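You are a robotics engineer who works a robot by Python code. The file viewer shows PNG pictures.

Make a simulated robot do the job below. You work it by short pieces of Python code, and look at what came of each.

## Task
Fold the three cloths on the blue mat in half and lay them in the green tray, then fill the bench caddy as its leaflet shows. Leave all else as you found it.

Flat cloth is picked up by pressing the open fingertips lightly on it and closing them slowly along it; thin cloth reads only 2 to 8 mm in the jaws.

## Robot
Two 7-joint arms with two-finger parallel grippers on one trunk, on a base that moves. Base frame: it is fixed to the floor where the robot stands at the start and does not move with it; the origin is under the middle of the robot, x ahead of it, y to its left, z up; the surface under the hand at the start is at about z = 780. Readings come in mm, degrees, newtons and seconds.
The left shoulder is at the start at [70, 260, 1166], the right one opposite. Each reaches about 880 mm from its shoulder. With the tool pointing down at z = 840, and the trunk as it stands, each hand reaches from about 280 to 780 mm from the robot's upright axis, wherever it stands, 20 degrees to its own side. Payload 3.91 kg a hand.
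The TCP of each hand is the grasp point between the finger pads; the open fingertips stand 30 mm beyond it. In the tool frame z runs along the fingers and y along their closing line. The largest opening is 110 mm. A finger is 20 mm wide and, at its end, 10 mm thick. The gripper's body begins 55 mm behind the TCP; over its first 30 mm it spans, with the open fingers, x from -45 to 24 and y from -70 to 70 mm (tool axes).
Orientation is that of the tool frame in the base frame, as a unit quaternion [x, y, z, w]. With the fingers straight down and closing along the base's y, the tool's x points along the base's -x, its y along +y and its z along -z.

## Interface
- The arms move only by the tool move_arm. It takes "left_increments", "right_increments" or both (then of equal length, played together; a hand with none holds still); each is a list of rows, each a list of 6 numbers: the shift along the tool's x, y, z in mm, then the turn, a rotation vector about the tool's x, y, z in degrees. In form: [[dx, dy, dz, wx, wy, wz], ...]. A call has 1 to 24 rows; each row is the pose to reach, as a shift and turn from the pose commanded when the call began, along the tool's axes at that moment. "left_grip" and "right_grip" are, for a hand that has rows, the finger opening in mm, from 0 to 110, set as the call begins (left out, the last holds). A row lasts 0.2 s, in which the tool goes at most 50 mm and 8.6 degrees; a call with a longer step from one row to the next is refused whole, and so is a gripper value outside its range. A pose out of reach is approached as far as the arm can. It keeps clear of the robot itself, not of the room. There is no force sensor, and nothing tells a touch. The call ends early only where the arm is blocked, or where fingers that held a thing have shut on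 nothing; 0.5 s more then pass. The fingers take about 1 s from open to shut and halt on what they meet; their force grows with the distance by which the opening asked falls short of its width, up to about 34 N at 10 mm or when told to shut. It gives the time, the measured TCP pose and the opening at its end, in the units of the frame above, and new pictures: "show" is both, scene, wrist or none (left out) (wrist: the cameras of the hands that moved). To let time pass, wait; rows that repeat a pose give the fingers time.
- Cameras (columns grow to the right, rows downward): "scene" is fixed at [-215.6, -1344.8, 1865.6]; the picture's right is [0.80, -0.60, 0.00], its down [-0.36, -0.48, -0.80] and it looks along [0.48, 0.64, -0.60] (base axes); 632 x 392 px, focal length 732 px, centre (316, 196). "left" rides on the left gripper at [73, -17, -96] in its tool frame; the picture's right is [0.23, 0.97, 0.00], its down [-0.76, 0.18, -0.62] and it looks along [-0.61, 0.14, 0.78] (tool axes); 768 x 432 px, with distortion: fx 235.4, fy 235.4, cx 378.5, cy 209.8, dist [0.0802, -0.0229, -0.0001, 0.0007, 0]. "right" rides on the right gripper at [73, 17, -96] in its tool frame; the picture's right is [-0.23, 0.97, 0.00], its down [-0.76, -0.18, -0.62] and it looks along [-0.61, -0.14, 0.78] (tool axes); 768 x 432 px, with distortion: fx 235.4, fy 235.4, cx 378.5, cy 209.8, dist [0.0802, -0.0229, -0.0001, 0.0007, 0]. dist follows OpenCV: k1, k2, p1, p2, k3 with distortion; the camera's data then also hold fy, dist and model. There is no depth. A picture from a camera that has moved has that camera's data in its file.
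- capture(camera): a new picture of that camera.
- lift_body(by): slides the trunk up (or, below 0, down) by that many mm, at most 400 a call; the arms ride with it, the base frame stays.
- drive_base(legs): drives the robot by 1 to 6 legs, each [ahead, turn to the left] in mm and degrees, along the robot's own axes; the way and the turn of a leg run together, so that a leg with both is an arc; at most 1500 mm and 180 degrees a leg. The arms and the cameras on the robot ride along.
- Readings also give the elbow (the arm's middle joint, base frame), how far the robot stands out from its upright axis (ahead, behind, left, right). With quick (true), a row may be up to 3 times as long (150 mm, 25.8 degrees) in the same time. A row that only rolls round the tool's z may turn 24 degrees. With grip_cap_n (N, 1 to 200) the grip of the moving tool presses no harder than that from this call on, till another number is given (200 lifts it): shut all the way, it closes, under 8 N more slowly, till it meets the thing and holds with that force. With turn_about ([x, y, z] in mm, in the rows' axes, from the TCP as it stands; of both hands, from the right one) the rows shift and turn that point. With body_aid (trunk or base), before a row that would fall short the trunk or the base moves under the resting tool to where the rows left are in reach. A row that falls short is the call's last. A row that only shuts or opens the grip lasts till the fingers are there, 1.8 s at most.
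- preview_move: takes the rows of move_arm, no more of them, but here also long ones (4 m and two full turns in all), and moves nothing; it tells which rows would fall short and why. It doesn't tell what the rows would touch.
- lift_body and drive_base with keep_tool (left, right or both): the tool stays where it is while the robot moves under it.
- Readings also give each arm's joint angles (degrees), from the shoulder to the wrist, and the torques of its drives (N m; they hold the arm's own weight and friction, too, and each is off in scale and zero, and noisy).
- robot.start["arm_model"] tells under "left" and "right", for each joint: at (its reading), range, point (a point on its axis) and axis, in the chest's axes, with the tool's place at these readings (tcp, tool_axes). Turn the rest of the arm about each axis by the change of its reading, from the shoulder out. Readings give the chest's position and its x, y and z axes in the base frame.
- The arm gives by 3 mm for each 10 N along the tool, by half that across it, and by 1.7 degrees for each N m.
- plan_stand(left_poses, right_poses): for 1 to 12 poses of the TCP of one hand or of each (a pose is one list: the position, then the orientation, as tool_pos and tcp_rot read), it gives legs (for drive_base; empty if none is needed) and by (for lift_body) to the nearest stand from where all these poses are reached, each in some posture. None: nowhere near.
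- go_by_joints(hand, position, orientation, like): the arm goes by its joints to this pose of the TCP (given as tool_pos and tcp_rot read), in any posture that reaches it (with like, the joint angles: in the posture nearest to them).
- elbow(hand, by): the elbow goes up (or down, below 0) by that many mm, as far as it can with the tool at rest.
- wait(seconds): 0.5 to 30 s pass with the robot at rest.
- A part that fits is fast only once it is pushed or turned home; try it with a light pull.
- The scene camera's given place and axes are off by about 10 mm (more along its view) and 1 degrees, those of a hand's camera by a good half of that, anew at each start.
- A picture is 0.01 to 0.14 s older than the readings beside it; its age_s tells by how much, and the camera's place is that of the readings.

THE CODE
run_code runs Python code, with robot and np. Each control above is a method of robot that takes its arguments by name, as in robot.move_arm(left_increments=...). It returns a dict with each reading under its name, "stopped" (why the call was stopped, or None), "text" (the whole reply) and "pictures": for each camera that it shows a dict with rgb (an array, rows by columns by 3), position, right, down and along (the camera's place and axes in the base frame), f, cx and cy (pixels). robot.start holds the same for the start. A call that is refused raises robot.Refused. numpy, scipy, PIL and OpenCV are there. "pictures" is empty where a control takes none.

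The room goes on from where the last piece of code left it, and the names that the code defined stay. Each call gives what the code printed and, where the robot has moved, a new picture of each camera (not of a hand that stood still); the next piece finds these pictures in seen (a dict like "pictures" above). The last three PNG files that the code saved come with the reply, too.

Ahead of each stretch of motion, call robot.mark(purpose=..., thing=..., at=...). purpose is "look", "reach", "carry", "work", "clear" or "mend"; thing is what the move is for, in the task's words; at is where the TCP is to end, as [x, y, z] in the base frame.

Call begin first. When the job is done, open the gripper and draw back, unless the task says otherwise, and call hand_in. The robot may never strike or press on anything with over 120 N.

Request:
begin()

```text
The code runs in /workdir/runs/start0.
clock: 0.0
left_tool_pos: [457.0, -22.1, 1040.0]
left_tcp_rot: [0.0, 1.0, 0.0, 0.0]
left_opening: 110.0
left_joint angles: [139.3, -11.1, -132.5, 101.4, -29.1, 38.3, -154.9]
left_joint torques: [14.85, 6.44, 3.09, -4.8, -0.05, -0.01, 0.24]
left_elbow: [325.0, 165.0, 1431.0]
right_tool_pos: [391.4, -497.6, 964.8]
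right_tcp_rot: [0.001, 1.0, 0.0, -0.001]
right_opening: 110.0
right_joint angles: [-29.8, 117.5, 19.3, 118.6, -66.9, 14.4, 133.3]
right_joint torques: [11.6, 12.65, 6.08, -1.72, 0.03, 0.25, 0.08]
right_elbow: [187.0, -591.0, 1311.0]
trunk travel left (down, up): [-676.0, 264.0]
robot x, y, heading: [-4.2, 0.1, -0.2]
stands out: [510.0, 280.0, 330.0, 670.0]
chest position: [0.2, -0.3, 1166.1]
chest axes: [[1.0, 0.0, -0.0001], [0.0, 1.0, 0.0003], [0.0001, -0.0003, 1.0]]
at 0 s; pictures: scene, right, left
```

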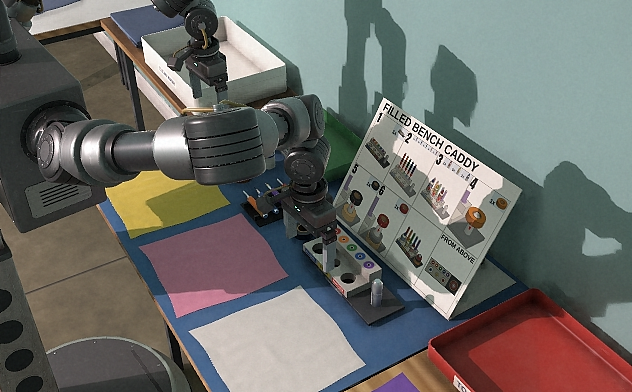

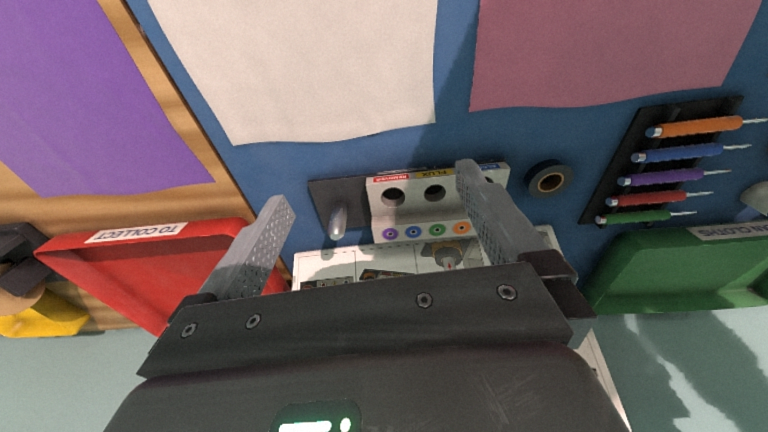

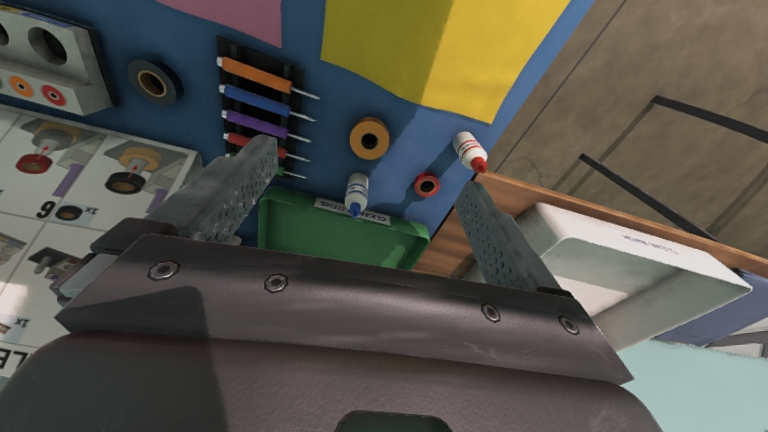

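```python
import cv2, numpy as np
from PIL import Image
print(robot.start.keys())
P=robot.start['pictures']
for k,v in P.items():
    print(k,{kk:(vv if kk!='rgb' else vv.shape) for kk,vv in v.items()})
def crop(p,x0,y0,x1,y1,s,name):
    im=Image.fromarray(p['rgb'] if isinstance(p,dict) else p).crop((x0,y0,x1,y1))
    im=im.resize((int((x1-x0)*s),int((y1-y0)*s)),Image.BICUBIC); im.save(name)
crop(P['scene'],320,80,540,340,5,'a.png')
crop(P['scene'],0,0,632,392,2.2,'b.png')
crop(P['left'],0,0,560,330,2.8,'c.png')
print(robot.start['arm_model'])
print([m for m in dir(robot) if not m.startswith('_')])
```

```text
dict_keys(['stopped', 'text', 'clock', 'left_tool_pos', 'left_tcp_rot', 'left_opening', 'left_joint angles', 'left_joint torques', 'left_elbow', 'right_tool_pos', 'right_tcp_rot', 'right_opening', 'right_joint angles', 'right_joint torques', 'right_elbow', 'trunk travel left (down, up)', 'robot x, y, heading', 'stands out', 'chest position', 'chest axes', 'pictures', 'arm_model'])
scene {'position': array([ -215.6, -1344.8,  1865.6]), 'right': array([ 0.7991, -0.6011,  0.    ]), 'down': array([-0.3622, -0.4816, -0.798 ]), 'along': array([ 0.4797,  0.6378, -0.6026]), 'f': 731.5, 'cx': 316.0, 'cy': 196.0, 'age_s': 0.118, 'rgb': (392, 632, 3)}
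right {'position': array([ 318.5, -482.1, 1060. ]), 'right': array([0.2311, 0.9729, 0.    ]), 'down': array([ 0.7621, -0.181 ,  0.6216]), 'along': array([ 0.6047, -0.1436, -0.7833]), 'f': 235.4, 'cx': 378.5, 'cy': 209.8, 'fy': 235.4, 'dist': array([ 0.0802, -0.0229, -0.0001,  0.0007,  0.    ]), 'model': 'radial', 'age_s': 0.137, 'rgb': (432, 768, 3)}
left {'position': array([ 385.8,  -39.5, 1135.9]), 'right': array([-0.2261,  0.9742, -0.    ]), 'down': array([0.7619, 0.1768, 0.6232]), 'along': array([ 0.607 ,  0.1409, -0.7821]), 'f': 235.4, 'cx': 378.5, 'cy': 209.8, 'fy': 235.4, 'dist': array([ 0.0802, -0.0229, -0.0001,  0.0007,  0.    ]), 'model': 'radial', 'age_s': 0.109, 'rgb': (432, 768, 3)}
{'left': {'at': [139.32, -11.14, -132.51, 101.42, -29.12, 38.31, -154.86], 'range': [[-66.0, 170.0], [-23.0, 147.0], [-147.0, 147.0], [2.0, 144.0], [-84.0, 84.0], [-115.0, 115.0], [-172.0, 172.0]], 'point': [[69.8, 188.1, 0.0], [69.8, 260.5, 0.0], [142.4, 238.6, 84.5], [324.8, 165.0, 264.6], [412.9, -1.0, 125.0], [456.5, -21.4, 64.2], [456.6, -21.5, 9.2]], 'axis': [[0.0, -1.0, 0.0003], [-0.7584, 0.0002, 0.6518], [-0.6395, 0.193, -0.7442], [0.6442, 0.6629, -0.3816], [-0.7099, 0.3324, -0.6209], [0.4242, 0.9056, -0.0002], [-0.0011, 0.0007, 1.0]], 'slides': [False, False, False, False, False, False, False], 'tcp': [456.7, -21.6, -125.8], 'tool_axes': [[-1.0, -0.0007, -0.0011], [-0.0007, 1.0, -0.0007], [0.0011, -0.0007, -1.0]]}, 'right': {'at': [-29.84, 117.48, 19.3, 118.63, -66.9, 14.41, 133.34], 'range': [[-66.0, 170.0], [-23.0, 147.0], [-147.0, 147.0], [2.0, 144.0], [-84.0, 84.0], [-115.0, 115.0], [-172.0, 172.0]], 'point': [[69.8, -187.5, 0.1], [69.8, -259.8, 0.2], [95.9, -360.5, 45.6], [186.6, -590.8, 145.0], [378.1, -483.0, 64.4], [391.3, -497.0, -10.7], [391.3, -497.1, -65.7]],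 'axis': [[0.0, -1.0, 0.0003], [-0.8675, 0.0001, 0.4975], [0.2295, -0.8871, 0.4005], [0.1299, 0.4357, 0.8907], [0.6636, -0.7056, 0.2484], [0.7286, 0.685, -0.0008], [-0.0009, -0.0002, -1.0]], 'slides': [False, False, False, False, False, False, False], 'tcp': [391.1, -497.1, -200.7], 'tool_axes': [[-1.0, 0.0019, 0.0009], [0.0019, 1.0, -0.0002], [-0.0009, -0.0002, -1.0]]}}
['Refused', 'start']
at 0 s; pictures: a.png, b.png, c.png
```

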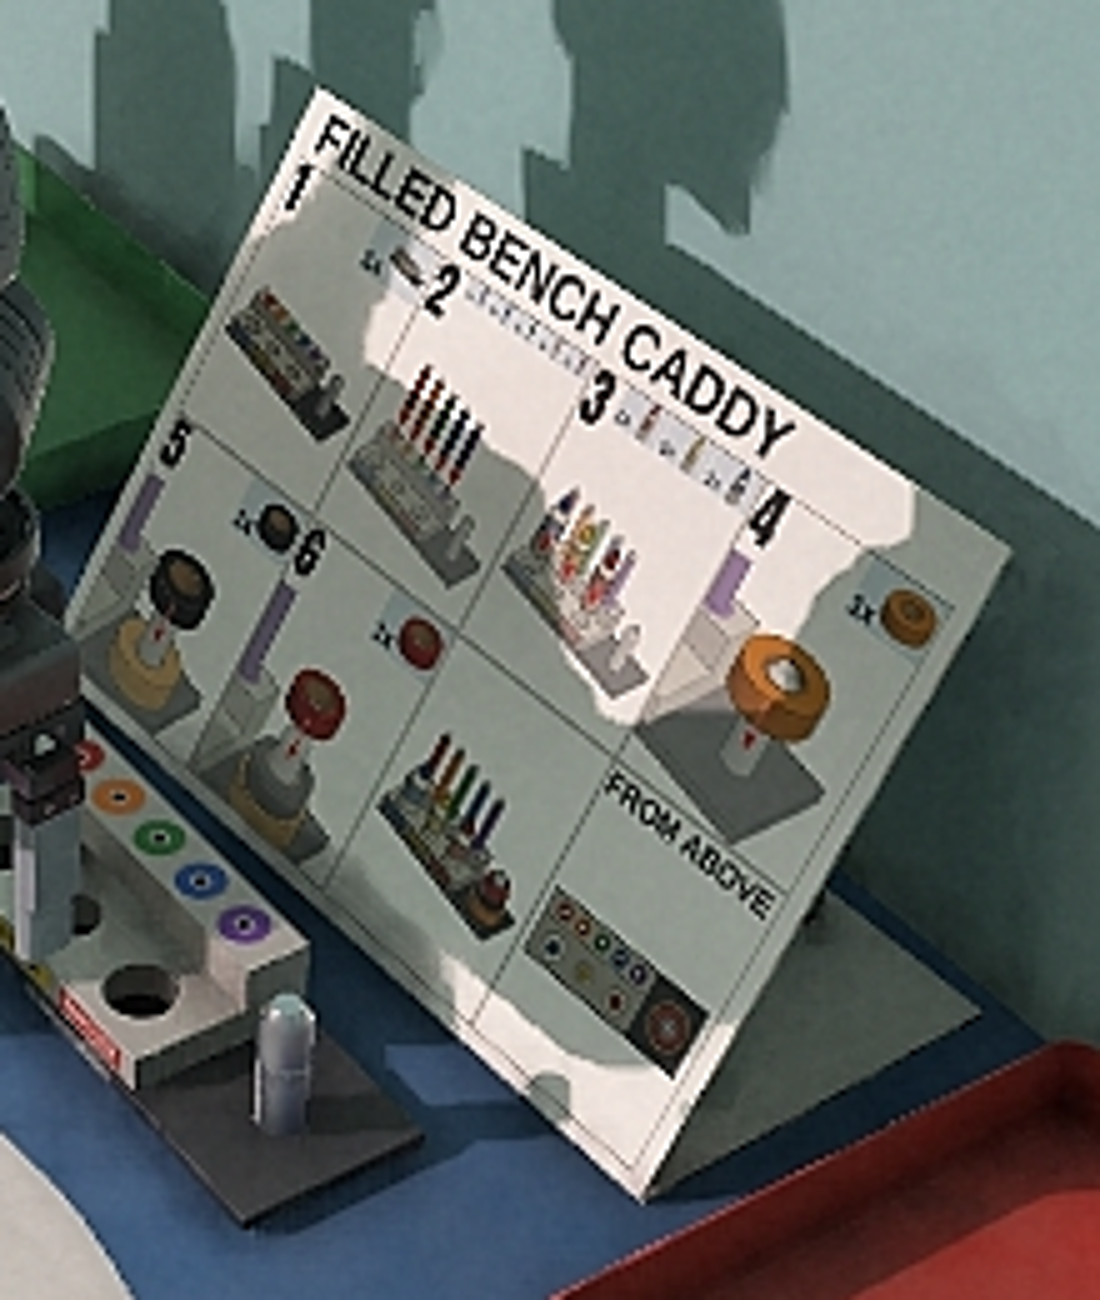

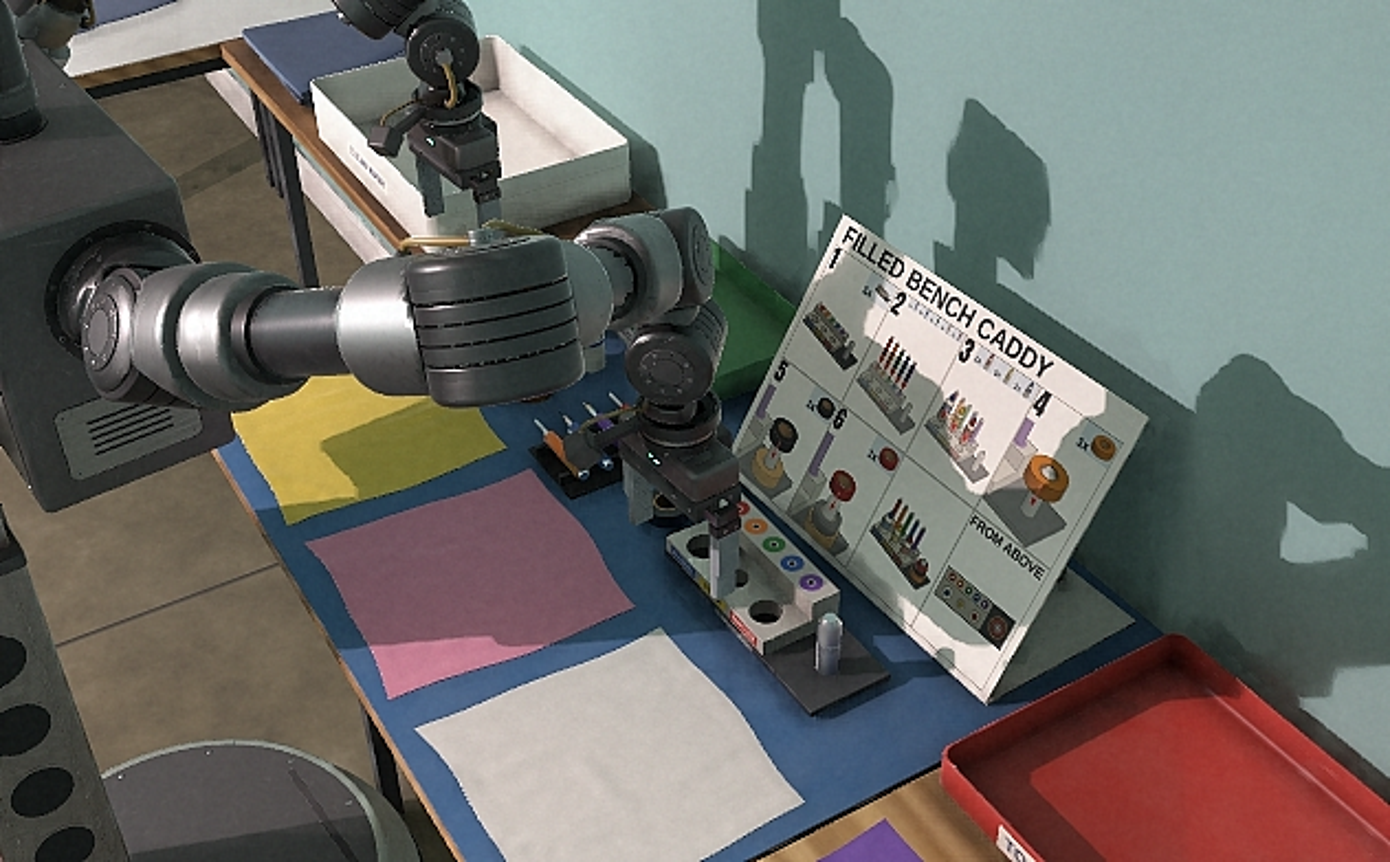

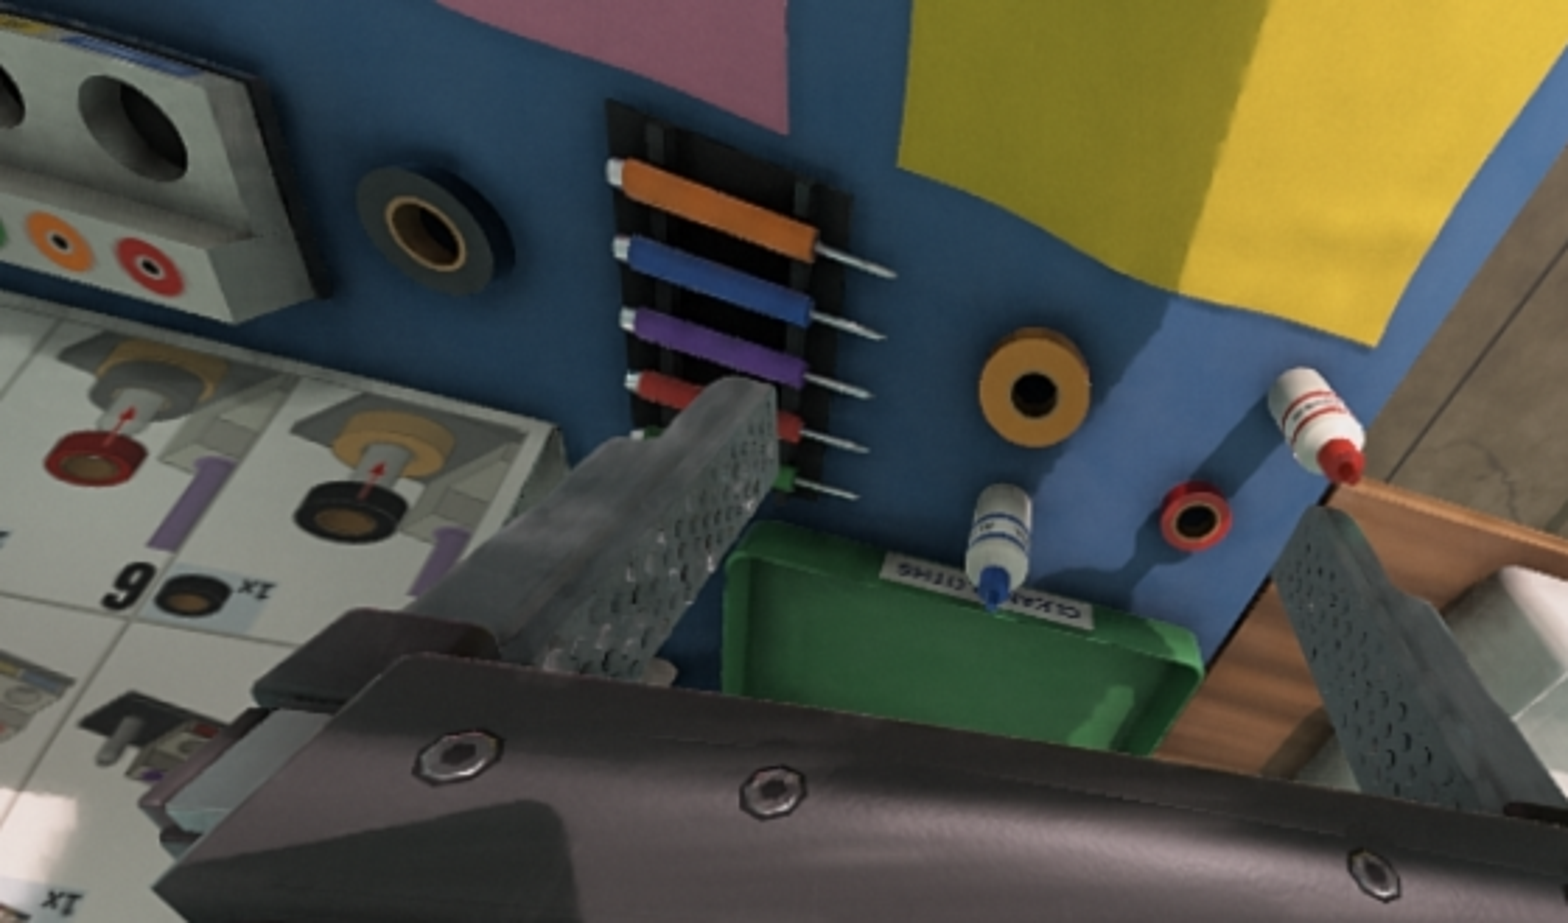

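```python
from scipy.spatial.transform import Rotation as Rot, Slerp
from PIL import ImageDraw
def proj(p,X):
    X=np.asarray(X,float); d=X-p['position']
    x=d@p['right']; y=d@p['down']; z=d@p['along']
    z=np.where(z<1,1e-6,z)
    a=x/z; b=y/z
    if 'dist' in p:
        k1,k2,p1,p2,k3=p['dist']; r2=a*a+b*b
        bad=r2>3.6
        s=1+k1*r2+k2*r2*r2+k3*r2**3
        a,b=a*s+2*p1*a*b+p2*(r2+2*a*a), b*s+p1*(r2+2*b*b)+2*p2*a*b
        a=np.where(bad,100,a)
    return np.stack([p['cx']+p['f']*a,p['cy']+p['f']*b],-1)
def ray(p,u,v):
    a0=(u-p['cx'])/p['f']; b0=(v-p['cy'])/p['f']; a,b=a0,b0
    if 'dist' in p:
        k1,k2,p1,p2,k3=p['dist']
        for i in range(60):
            r2=a*a+b*b; s=1+k1*r2+k2*r2*r2+k3*r2**3
            a=(a0-2*p1*a*b-p2*(r2+2*a*a))/s; b=(b0-p1*(r2+2*b*b)-2*p2*a*b)/s
    d=p['along']+a*p['right']+b*p['down']
    return d/np.linalg.norm(d)
def onz(p,u,v,z=780):
    d=ray(p,u,v); return p['position']+d*(z-p['position'][2])/d[2]
def tri(obs):
    A=np.zeros((3,3)); b=np.zeros(3)
    for p,u,v in obs:
        d=ray(p,u,v); M=np.eye(3)-np.outer(d,d); A+=M; b+=M@p['position']
    X=np.linalg.solve(A,b)
    return X,[float(np.linalg.norm(np.cross(X-p['position'],ray(p,u,v)))) for p,u,v in obs]
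def ortho(p,x0,x1,y0,y1,z=780,s=1.5,name=None,grid=50):
    # up = +x, left = +y
    xs=x1-np.arange(int((x1-x0)*s))/s; ys=y1-np.arange(int((y1-y0)*s))/s
    Y,X=np.meshgrid(ys,xs); Z=np.full_like(X,z)
    uv=proj(p,np.stack([X,Y,Z],-1)).astype(np.float32)
    im=cv2.remap(p['rgb'],uv[...,0],uv[...,1],cv2.INTER_CUBIC)
    if name:
        I=Image.fromarray(im); D=ImageDraw.Draw(I,'RGBA')
        if grid:
            for x in np.arange(np.ceil(x0/grid)*grid,x1+1,grid):
                r=(x1-x)*s; D.line([(0,r),(I.width,r)],fill=(255,255,255,60)); D.text((2,r-11),str(int(x)),fill=(255,255,0,255))
            for y in np.arange(np.ceil(y0/grid)*grid,y1+1,grid):
                c=(y1-y)*s; D.line([(c,0),(c,I.height)],fill=(255,255,255,60)); D.text((c+2,2),str(int(y)),fill=(255,255,0,255))
        I.save(name)
    return im
P0=P
ortho(P['scene'],100,900,-900,300,s=1.2,name='a.png')
ortho(P['left'],100,900,-600,400,s=1.4,name='b.png')
ortho(P['right'],100,900,-1000,100,s=1.3,name='c.png')
```

```text
at 0 s; pictures: a.png, b.png, c.png
```

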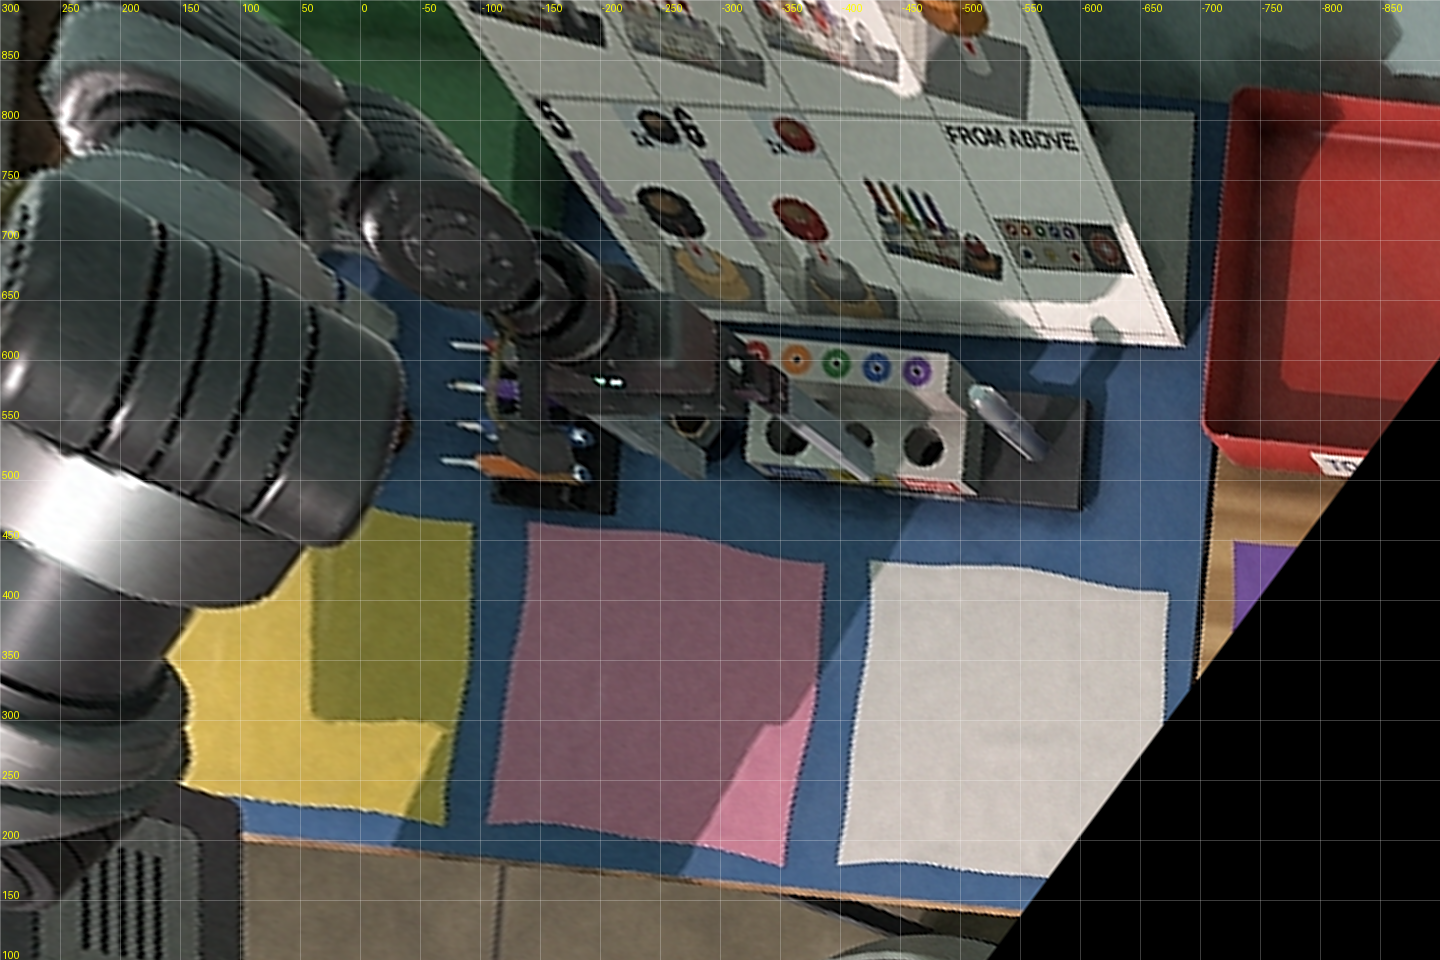

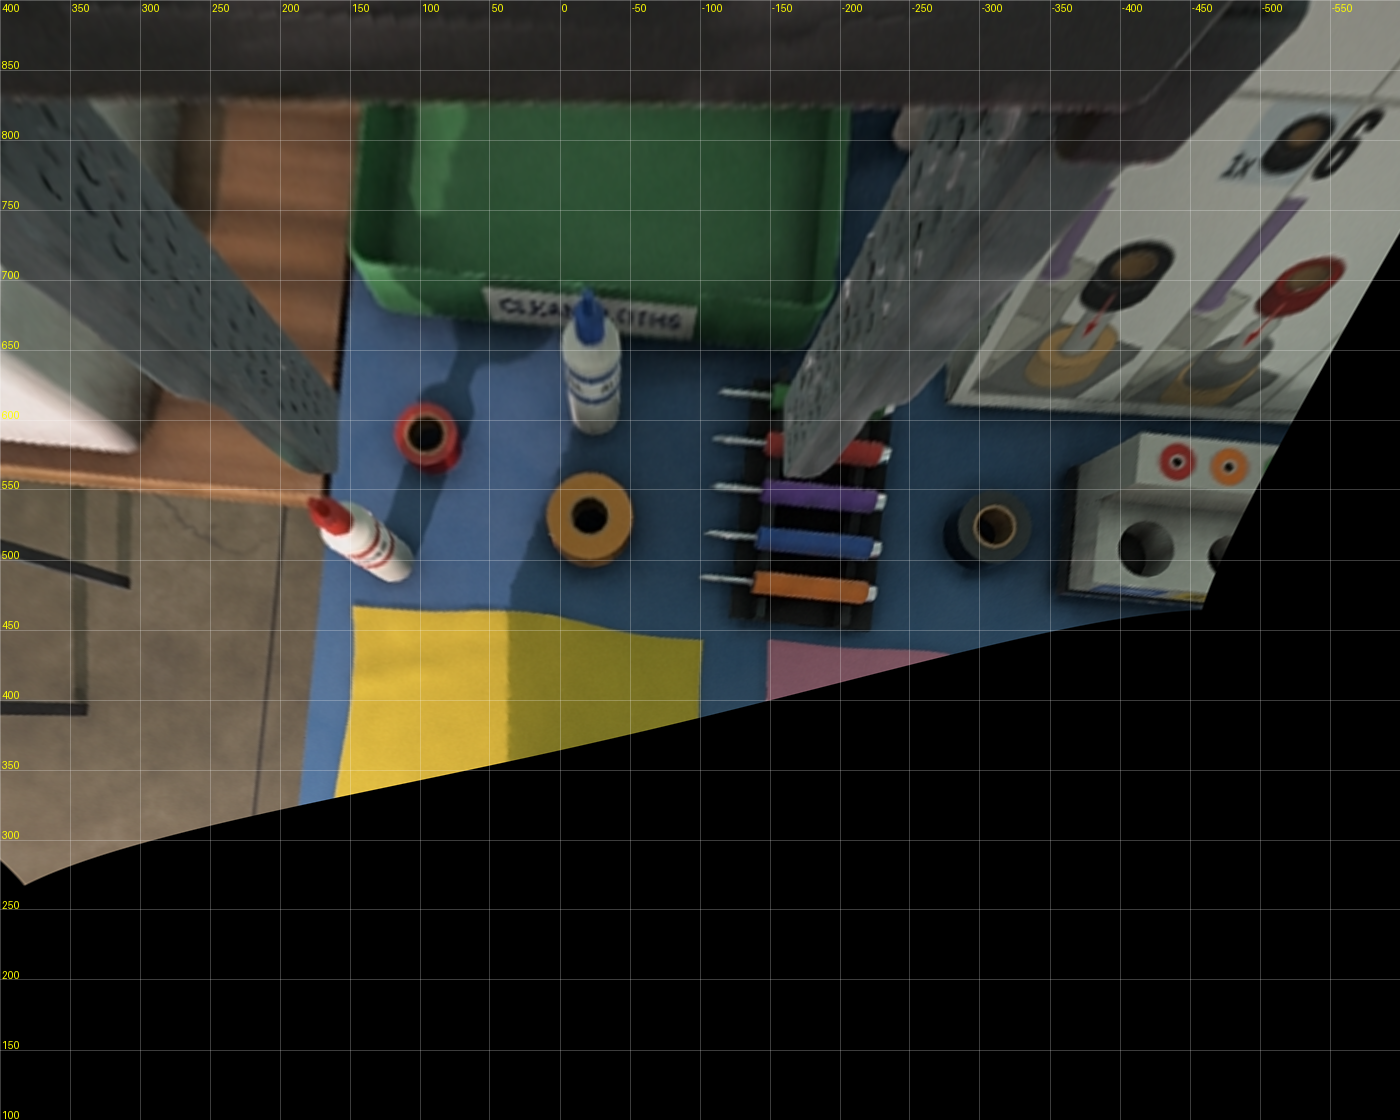

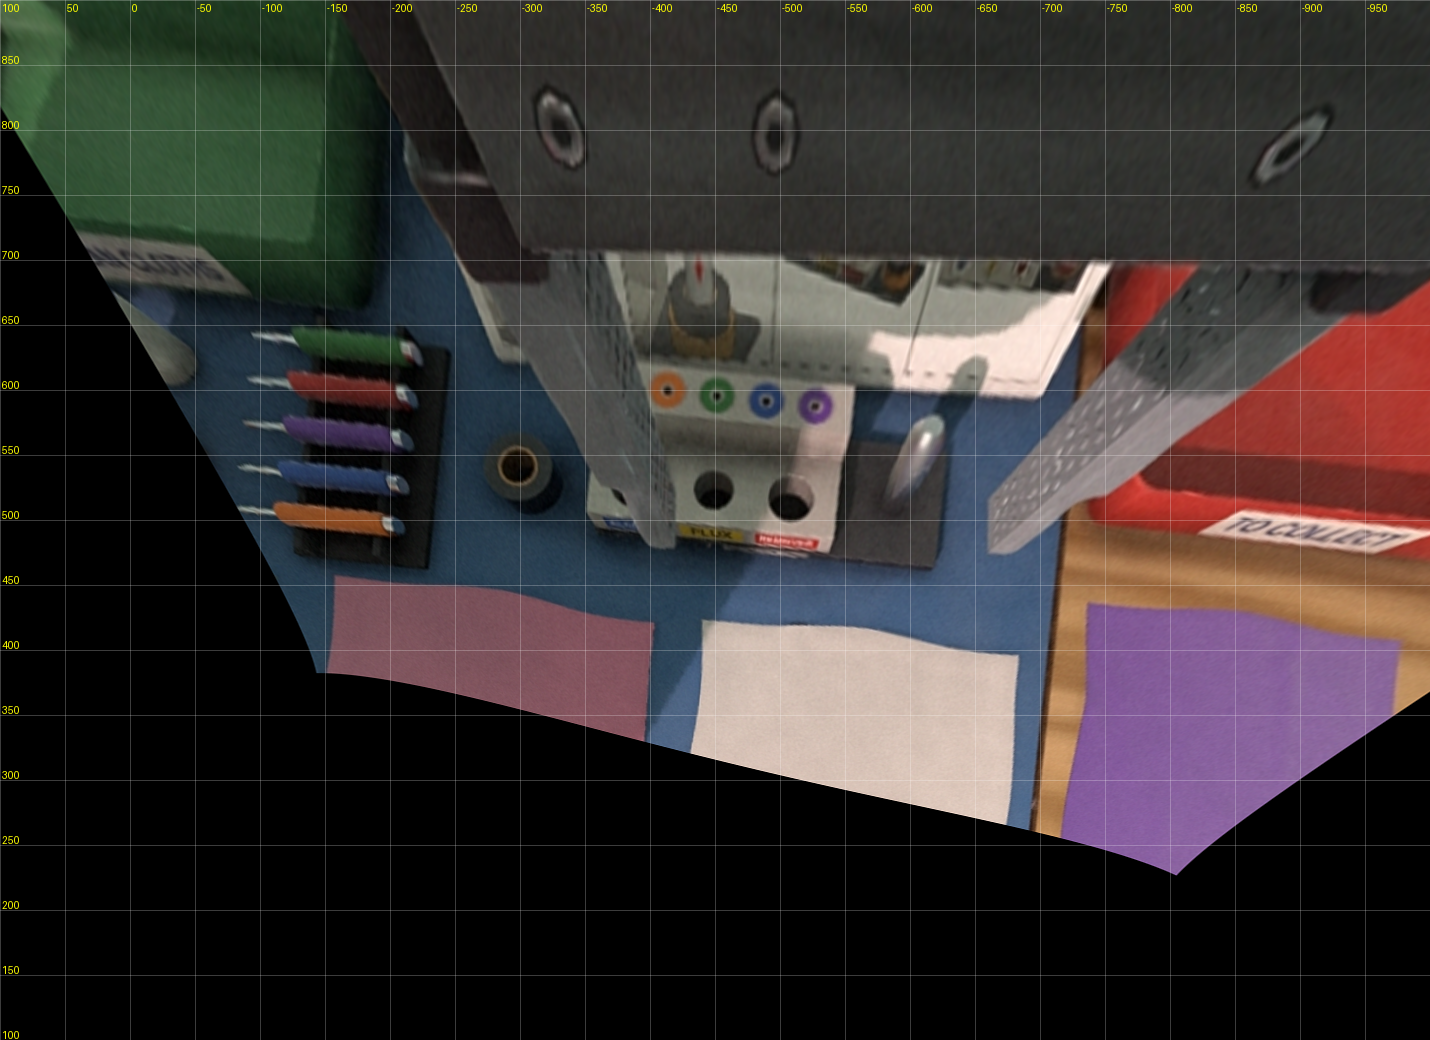

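```python
AM=robot.start['arm_model']
def fk_chest(h,q):
    m=AM[h]; R=np.eye(3); t=np.zeros(3); pts=[]; axs=[]
    for i in range(7):
        p=np.array(m['point'][i]); a=np.array(m['axis'][i]); a=a/np.linalg.norm(a)
        pts.append(R@p+t); axs.append(R@a)
        Ri=Rot.from_rotvec(a*np.radians(q[i]-m['at'][i])).as_matrix()
        t=t+R@(p-Ri@p); R=R@Ri
    return R@np.array(m['tcp'])+t, R@np.array(m['tool_axes']).T, np.array(pts), np.array(axs)
def chest(st):
    return np.array(st['chest position']), np.array(st['chest axes']).T
def fk(h,q,ch):
    p,R,pts,axs=fk_chest(h,q); c,C=ch
    return C@p+c, C@R, pts@C.T+c, axs@C.T
def ik(h,pos,R,q0,ch,it=150,margin=3):
    q=np.array(q0,float); rg=np.array(AM[h]['range'])
    for k in range(it):
        p,Rc,pts,axs=fk(h,q,ch)
        e=np.r_[pos-p, 300*Rot.from_matrix(R@Rc.T).as_rotvec()]
        if np.linalg.norm(e)<0.3: break
        J=np.vstack([np.cross(axs,p-pts).T,300*axs.T])
        free=np.ones(7,bool)
        for _ in range(3):
            Jf=J*free
            dq=np.degrees(Jf.T@np.linalg.solve(Jf@Jf.T+100*np.eye(6),e))
            hit=((q<=rg[:,0]+margin+1e-6)&(dq<0))|((q>=rg[:,1]-margin-1e-6)&(dq>0))
            if not hit.any(): break
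            free&=~hit
        m=np.abs(dq).max()
        if m>15: dq*=15/m
        q=np.clip(q+dq,rg[:,0]+margin,rg[:,1]-margin)
    return q,np.linalg.norm(e)
def Rdown(yaw):  # yaw: heading of tool x (camera side) in base
    c,s=np.cos(np.radians(yaw)),np.sin(np.radians(yaw))
    x=np.array([c,s,0]); z=np.array([0,0,-1.]); return np.stack([x,np.cross(z,x),z],1)
def Rax(ax,deg):
    ax=np.array(ax,float); return Rot.from_rotvec(ax/np.linalg.norm(ax)*np.radians(deg)).as_matrix()
S=robot.start; ch0=chest(S)
rng=np.random.default_rng(0)
def sols(h,pos,R,ch,n=25):
    rg=np.array(AM[h]['range']); out=[]
    for i in range(n):
        q,e=ik(h,np.array(pos,float),R,rng.uniform(rg[:,0],rg[:,1]),ch,it=80)
        if e<1: out.append((np.min(np.minimum(q-rg[:,0],rg[:,1]-q)),q,fk(h,q,ch)[2][3]))
    out.sort(key=lambda a:-a[0]); return out
np.set_printoptions(precision=1,suppress=True,linewidth=160)
for h,pos,yaw in [('left',[350,140,810],85),('left',[350,140,810],-95),('right',[335,-70,810],-95),('right',[335,-70,810],85),('left',[325,-150,810],85),('left',[300,-440,810],85),('left',[780,90,900],85),('right',[760,-130,900],-95)]:
    o=sols(h,pos,Rdown(yaw),ch0)
    print(h,pos,yaw,len(o))
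    for m,q,e in o[:5]: print('   ',round(m),q,e)
crop(P['right'],280,80,768,330,3.2,'a.png')
crop(P['left'],180,170,460,290,5,'b.png')
```

```text
left [350, 140, 810] 85 1
    3 [ 109.     1.3 -144.   131.   -35.5  -14.7  107.5] [ 436.3  250.2 1265.5]
left [350, 140, 810] -95 2
    13 [ 102.     9.  -131.9  131.   -50.9  -14.9  -72.9] [ 443.5  296.4 1224.4]
    3 [ 109.     1.2 -144.   131.   -35.5  -14.7  -72.5] [ 436.3  250.2 1265.6]
right [335, -70, 810] -95 5
    17 [ 102.    -3.1 -128.5  126.9  -50.8  -11.8  126.6] [ 442.2 -215.2 1225.7]
    14 [ 105.3   -6.  -133.1  127.   -44.4  -11.4  127. ] [ 436.2 -198.2 1244.6]
    8 [  87.2    5.1 -109.   126.3  -75.9  -13.5  125. ] [ 448.5 -264.4 1137.6]
    3 [ 112.6  -14.1 -144.   127.2  -28.4  -10.8  128.3] [ 414.2 -149.9 1282.5]
    3 [ 112.6  -14.1 -144.   127.2  -28.3  -10.8  128.3] [ 414.1 -149.9 1282.5]
right [335, -70, 810] 85 5
    17 [ 100.6   -2.  -126.6  126.8  -53.4  -11.9  -53.6] [ 444.2 -221.7 1217.6]
    11 [ 107.4   -7.9 -136.   127.1  -40.2  -11.3  -52.6] [ 431.4 -186.4 1255.8]
    6 [ 110.7  -11.7 -141.   127.2  -32.9  -11.   -52.1] [ 421.4 -164.5 1273.2]
    4 [ 111.7  -12.9 -142.5  127.2  -30.5  -10.9  -51.9] [ 417.8 -157.  1278.2]
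    4 [  84.6    5.9 -105.7  126.2  -79.9  -13.9  -55.2] [ 447.  -269.3 1122.1]
left [325, -150, 810] 85 0
left [300, -440, 810] 85 0
left [780, 90, 900] 85 0
right [760, -130, 900] -95 0
at 0 s; pictures: a.png, b.png
```

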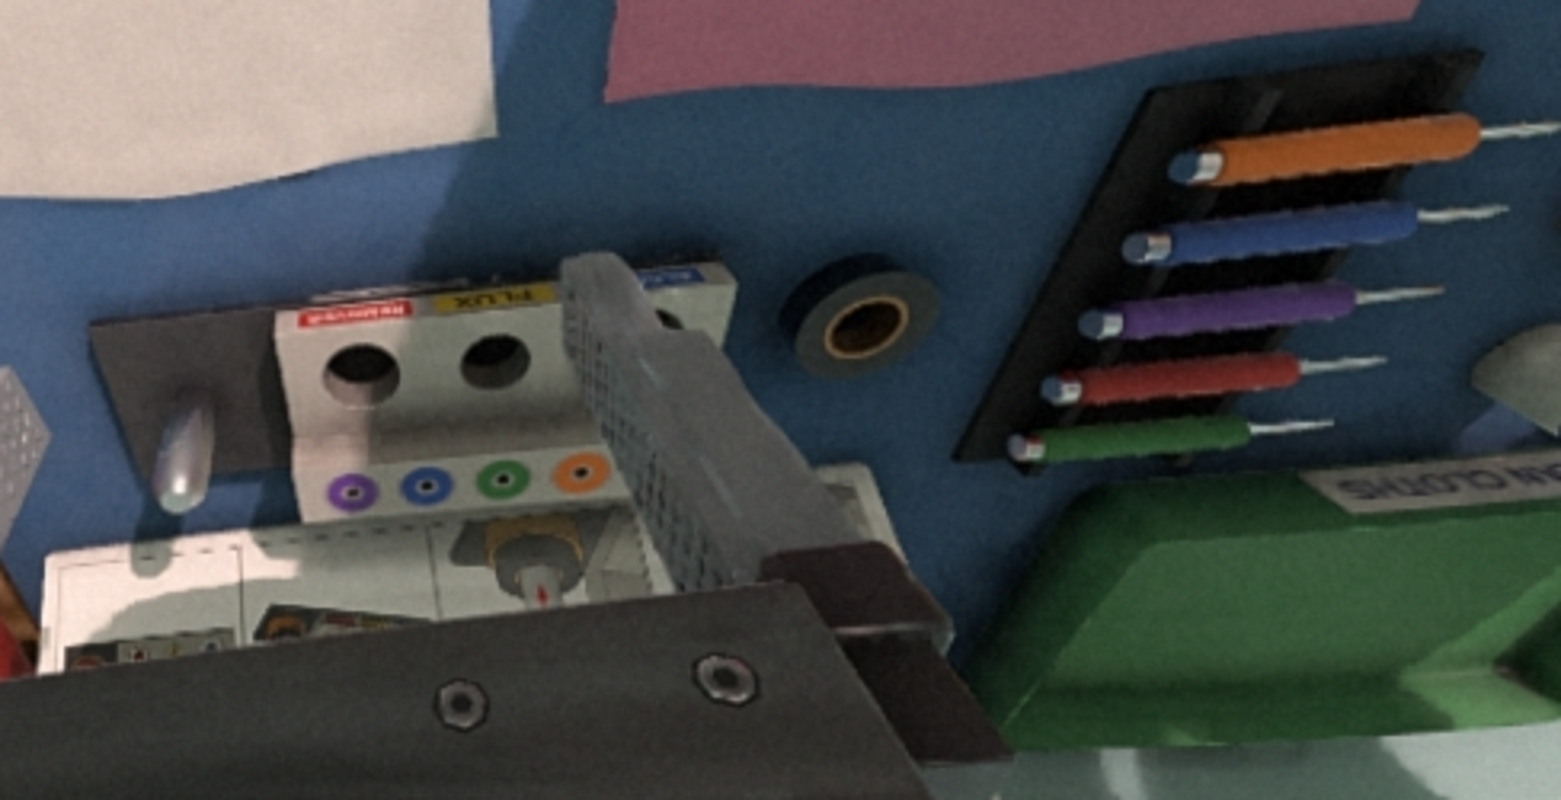

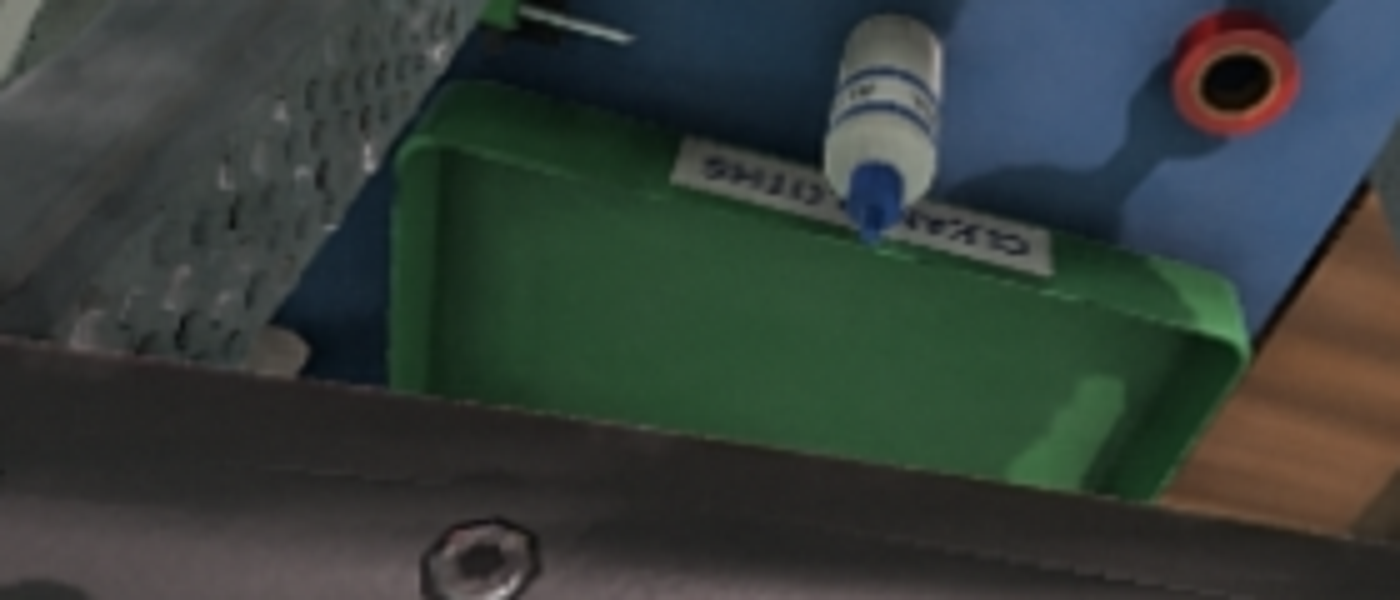

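```python
ps=P['scene']
crop(ps,0,130,260,392,4.5,'a.png')
for (u,v) in [(170,328),(180,362)]:
    for z in (0,200,400,600,700): print((u,v),z,onz(ps,u,v,z))
print('base rim')
for (u,v) in [(50,350),(105,337),(150,347),(172,370),(178,388)]:
    print([onz(ps,u,v,z) for z in (250,300,350,400)])
pl,pr=P['left'],P['right']
# common points
for n,a,b,c in [('pink far-left',(281.5,47.5),(280+1410/3.2,80+20/3.2),(531/2.2,468/2.2))]:
    print(n,onz(pl,*a),onz(pr,*b),onz(ps,*c),tri([(pl,*a),(pr,*b)]))
ortho(P['right'],600,1000,-300,250,z=780,s=2.2,name='b.png')
ortho(P['right'],600,1000,-300,250,z=815,s=2.2,name='c.png')
```

```text
(170, 328) 0 [421.2 331.6   0. ]
(170, 328) 200 [352.9 151.8 200. ]
(170, 328) 400 [284.7 -27.9 400. ]
(170, 328) 600 [ 216.4 -207.6  600. ]
(170, 328) 700 [ 182.3 -297.4  700. ]
(180, 362) 0 [377.  179.4   0. ]
(180, 362) 200 [313.5  16.  200. ]
(180, 362) 400 [ 249.9 -147.4  400. ]
(180, 362) 600 [ 186.4 -310.8  600. ]
(180, 362) 700 [ 154.6 -392.5  700. ]
base rim
[array([ 21. , 238.1, 250. ]), array([ 13.7, 189.1, 300. ]), array([  6.4, 140.1, 350. ]), array([ -0.9,  91.1, 400. ])]
[array([167.5, 189.5, 250. ]), array([155.7, 142. , 300. ]), array([143.8,  94.5, 350. ]), array([132. ,  47.1, 400. ])]
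[array([255.2,  76. , 250. ]), array([240.6,  32. , 300. ]), array([226., -12., 350.]), array([211.5, -55.9, 400. ])]
[array([266. , -36.7, 250. ]), array([251.1, -77.2, 300. ]), array([ 236.2, -117.7,  350. ]), array([ 221.3, -158.2,  400. ])]
[array([ 249.7, -101.8,  250. ]), array([ 235.3, -140.2,  300. ]), array([ 220.9, -178.7,  350. ]), array([ 206.5, -217.2,  400. ])]
pink far-left [ 442.8 -147.6  780. ] [ 458.6 -156.4  780. ] [ 466.1 -141.6  780. ] (array([ 451.9, -151.4,  775.4]), [8.515738293636755, 8.515738293636684])
at 0 s; pictures: a.png, b.png, c.png
```

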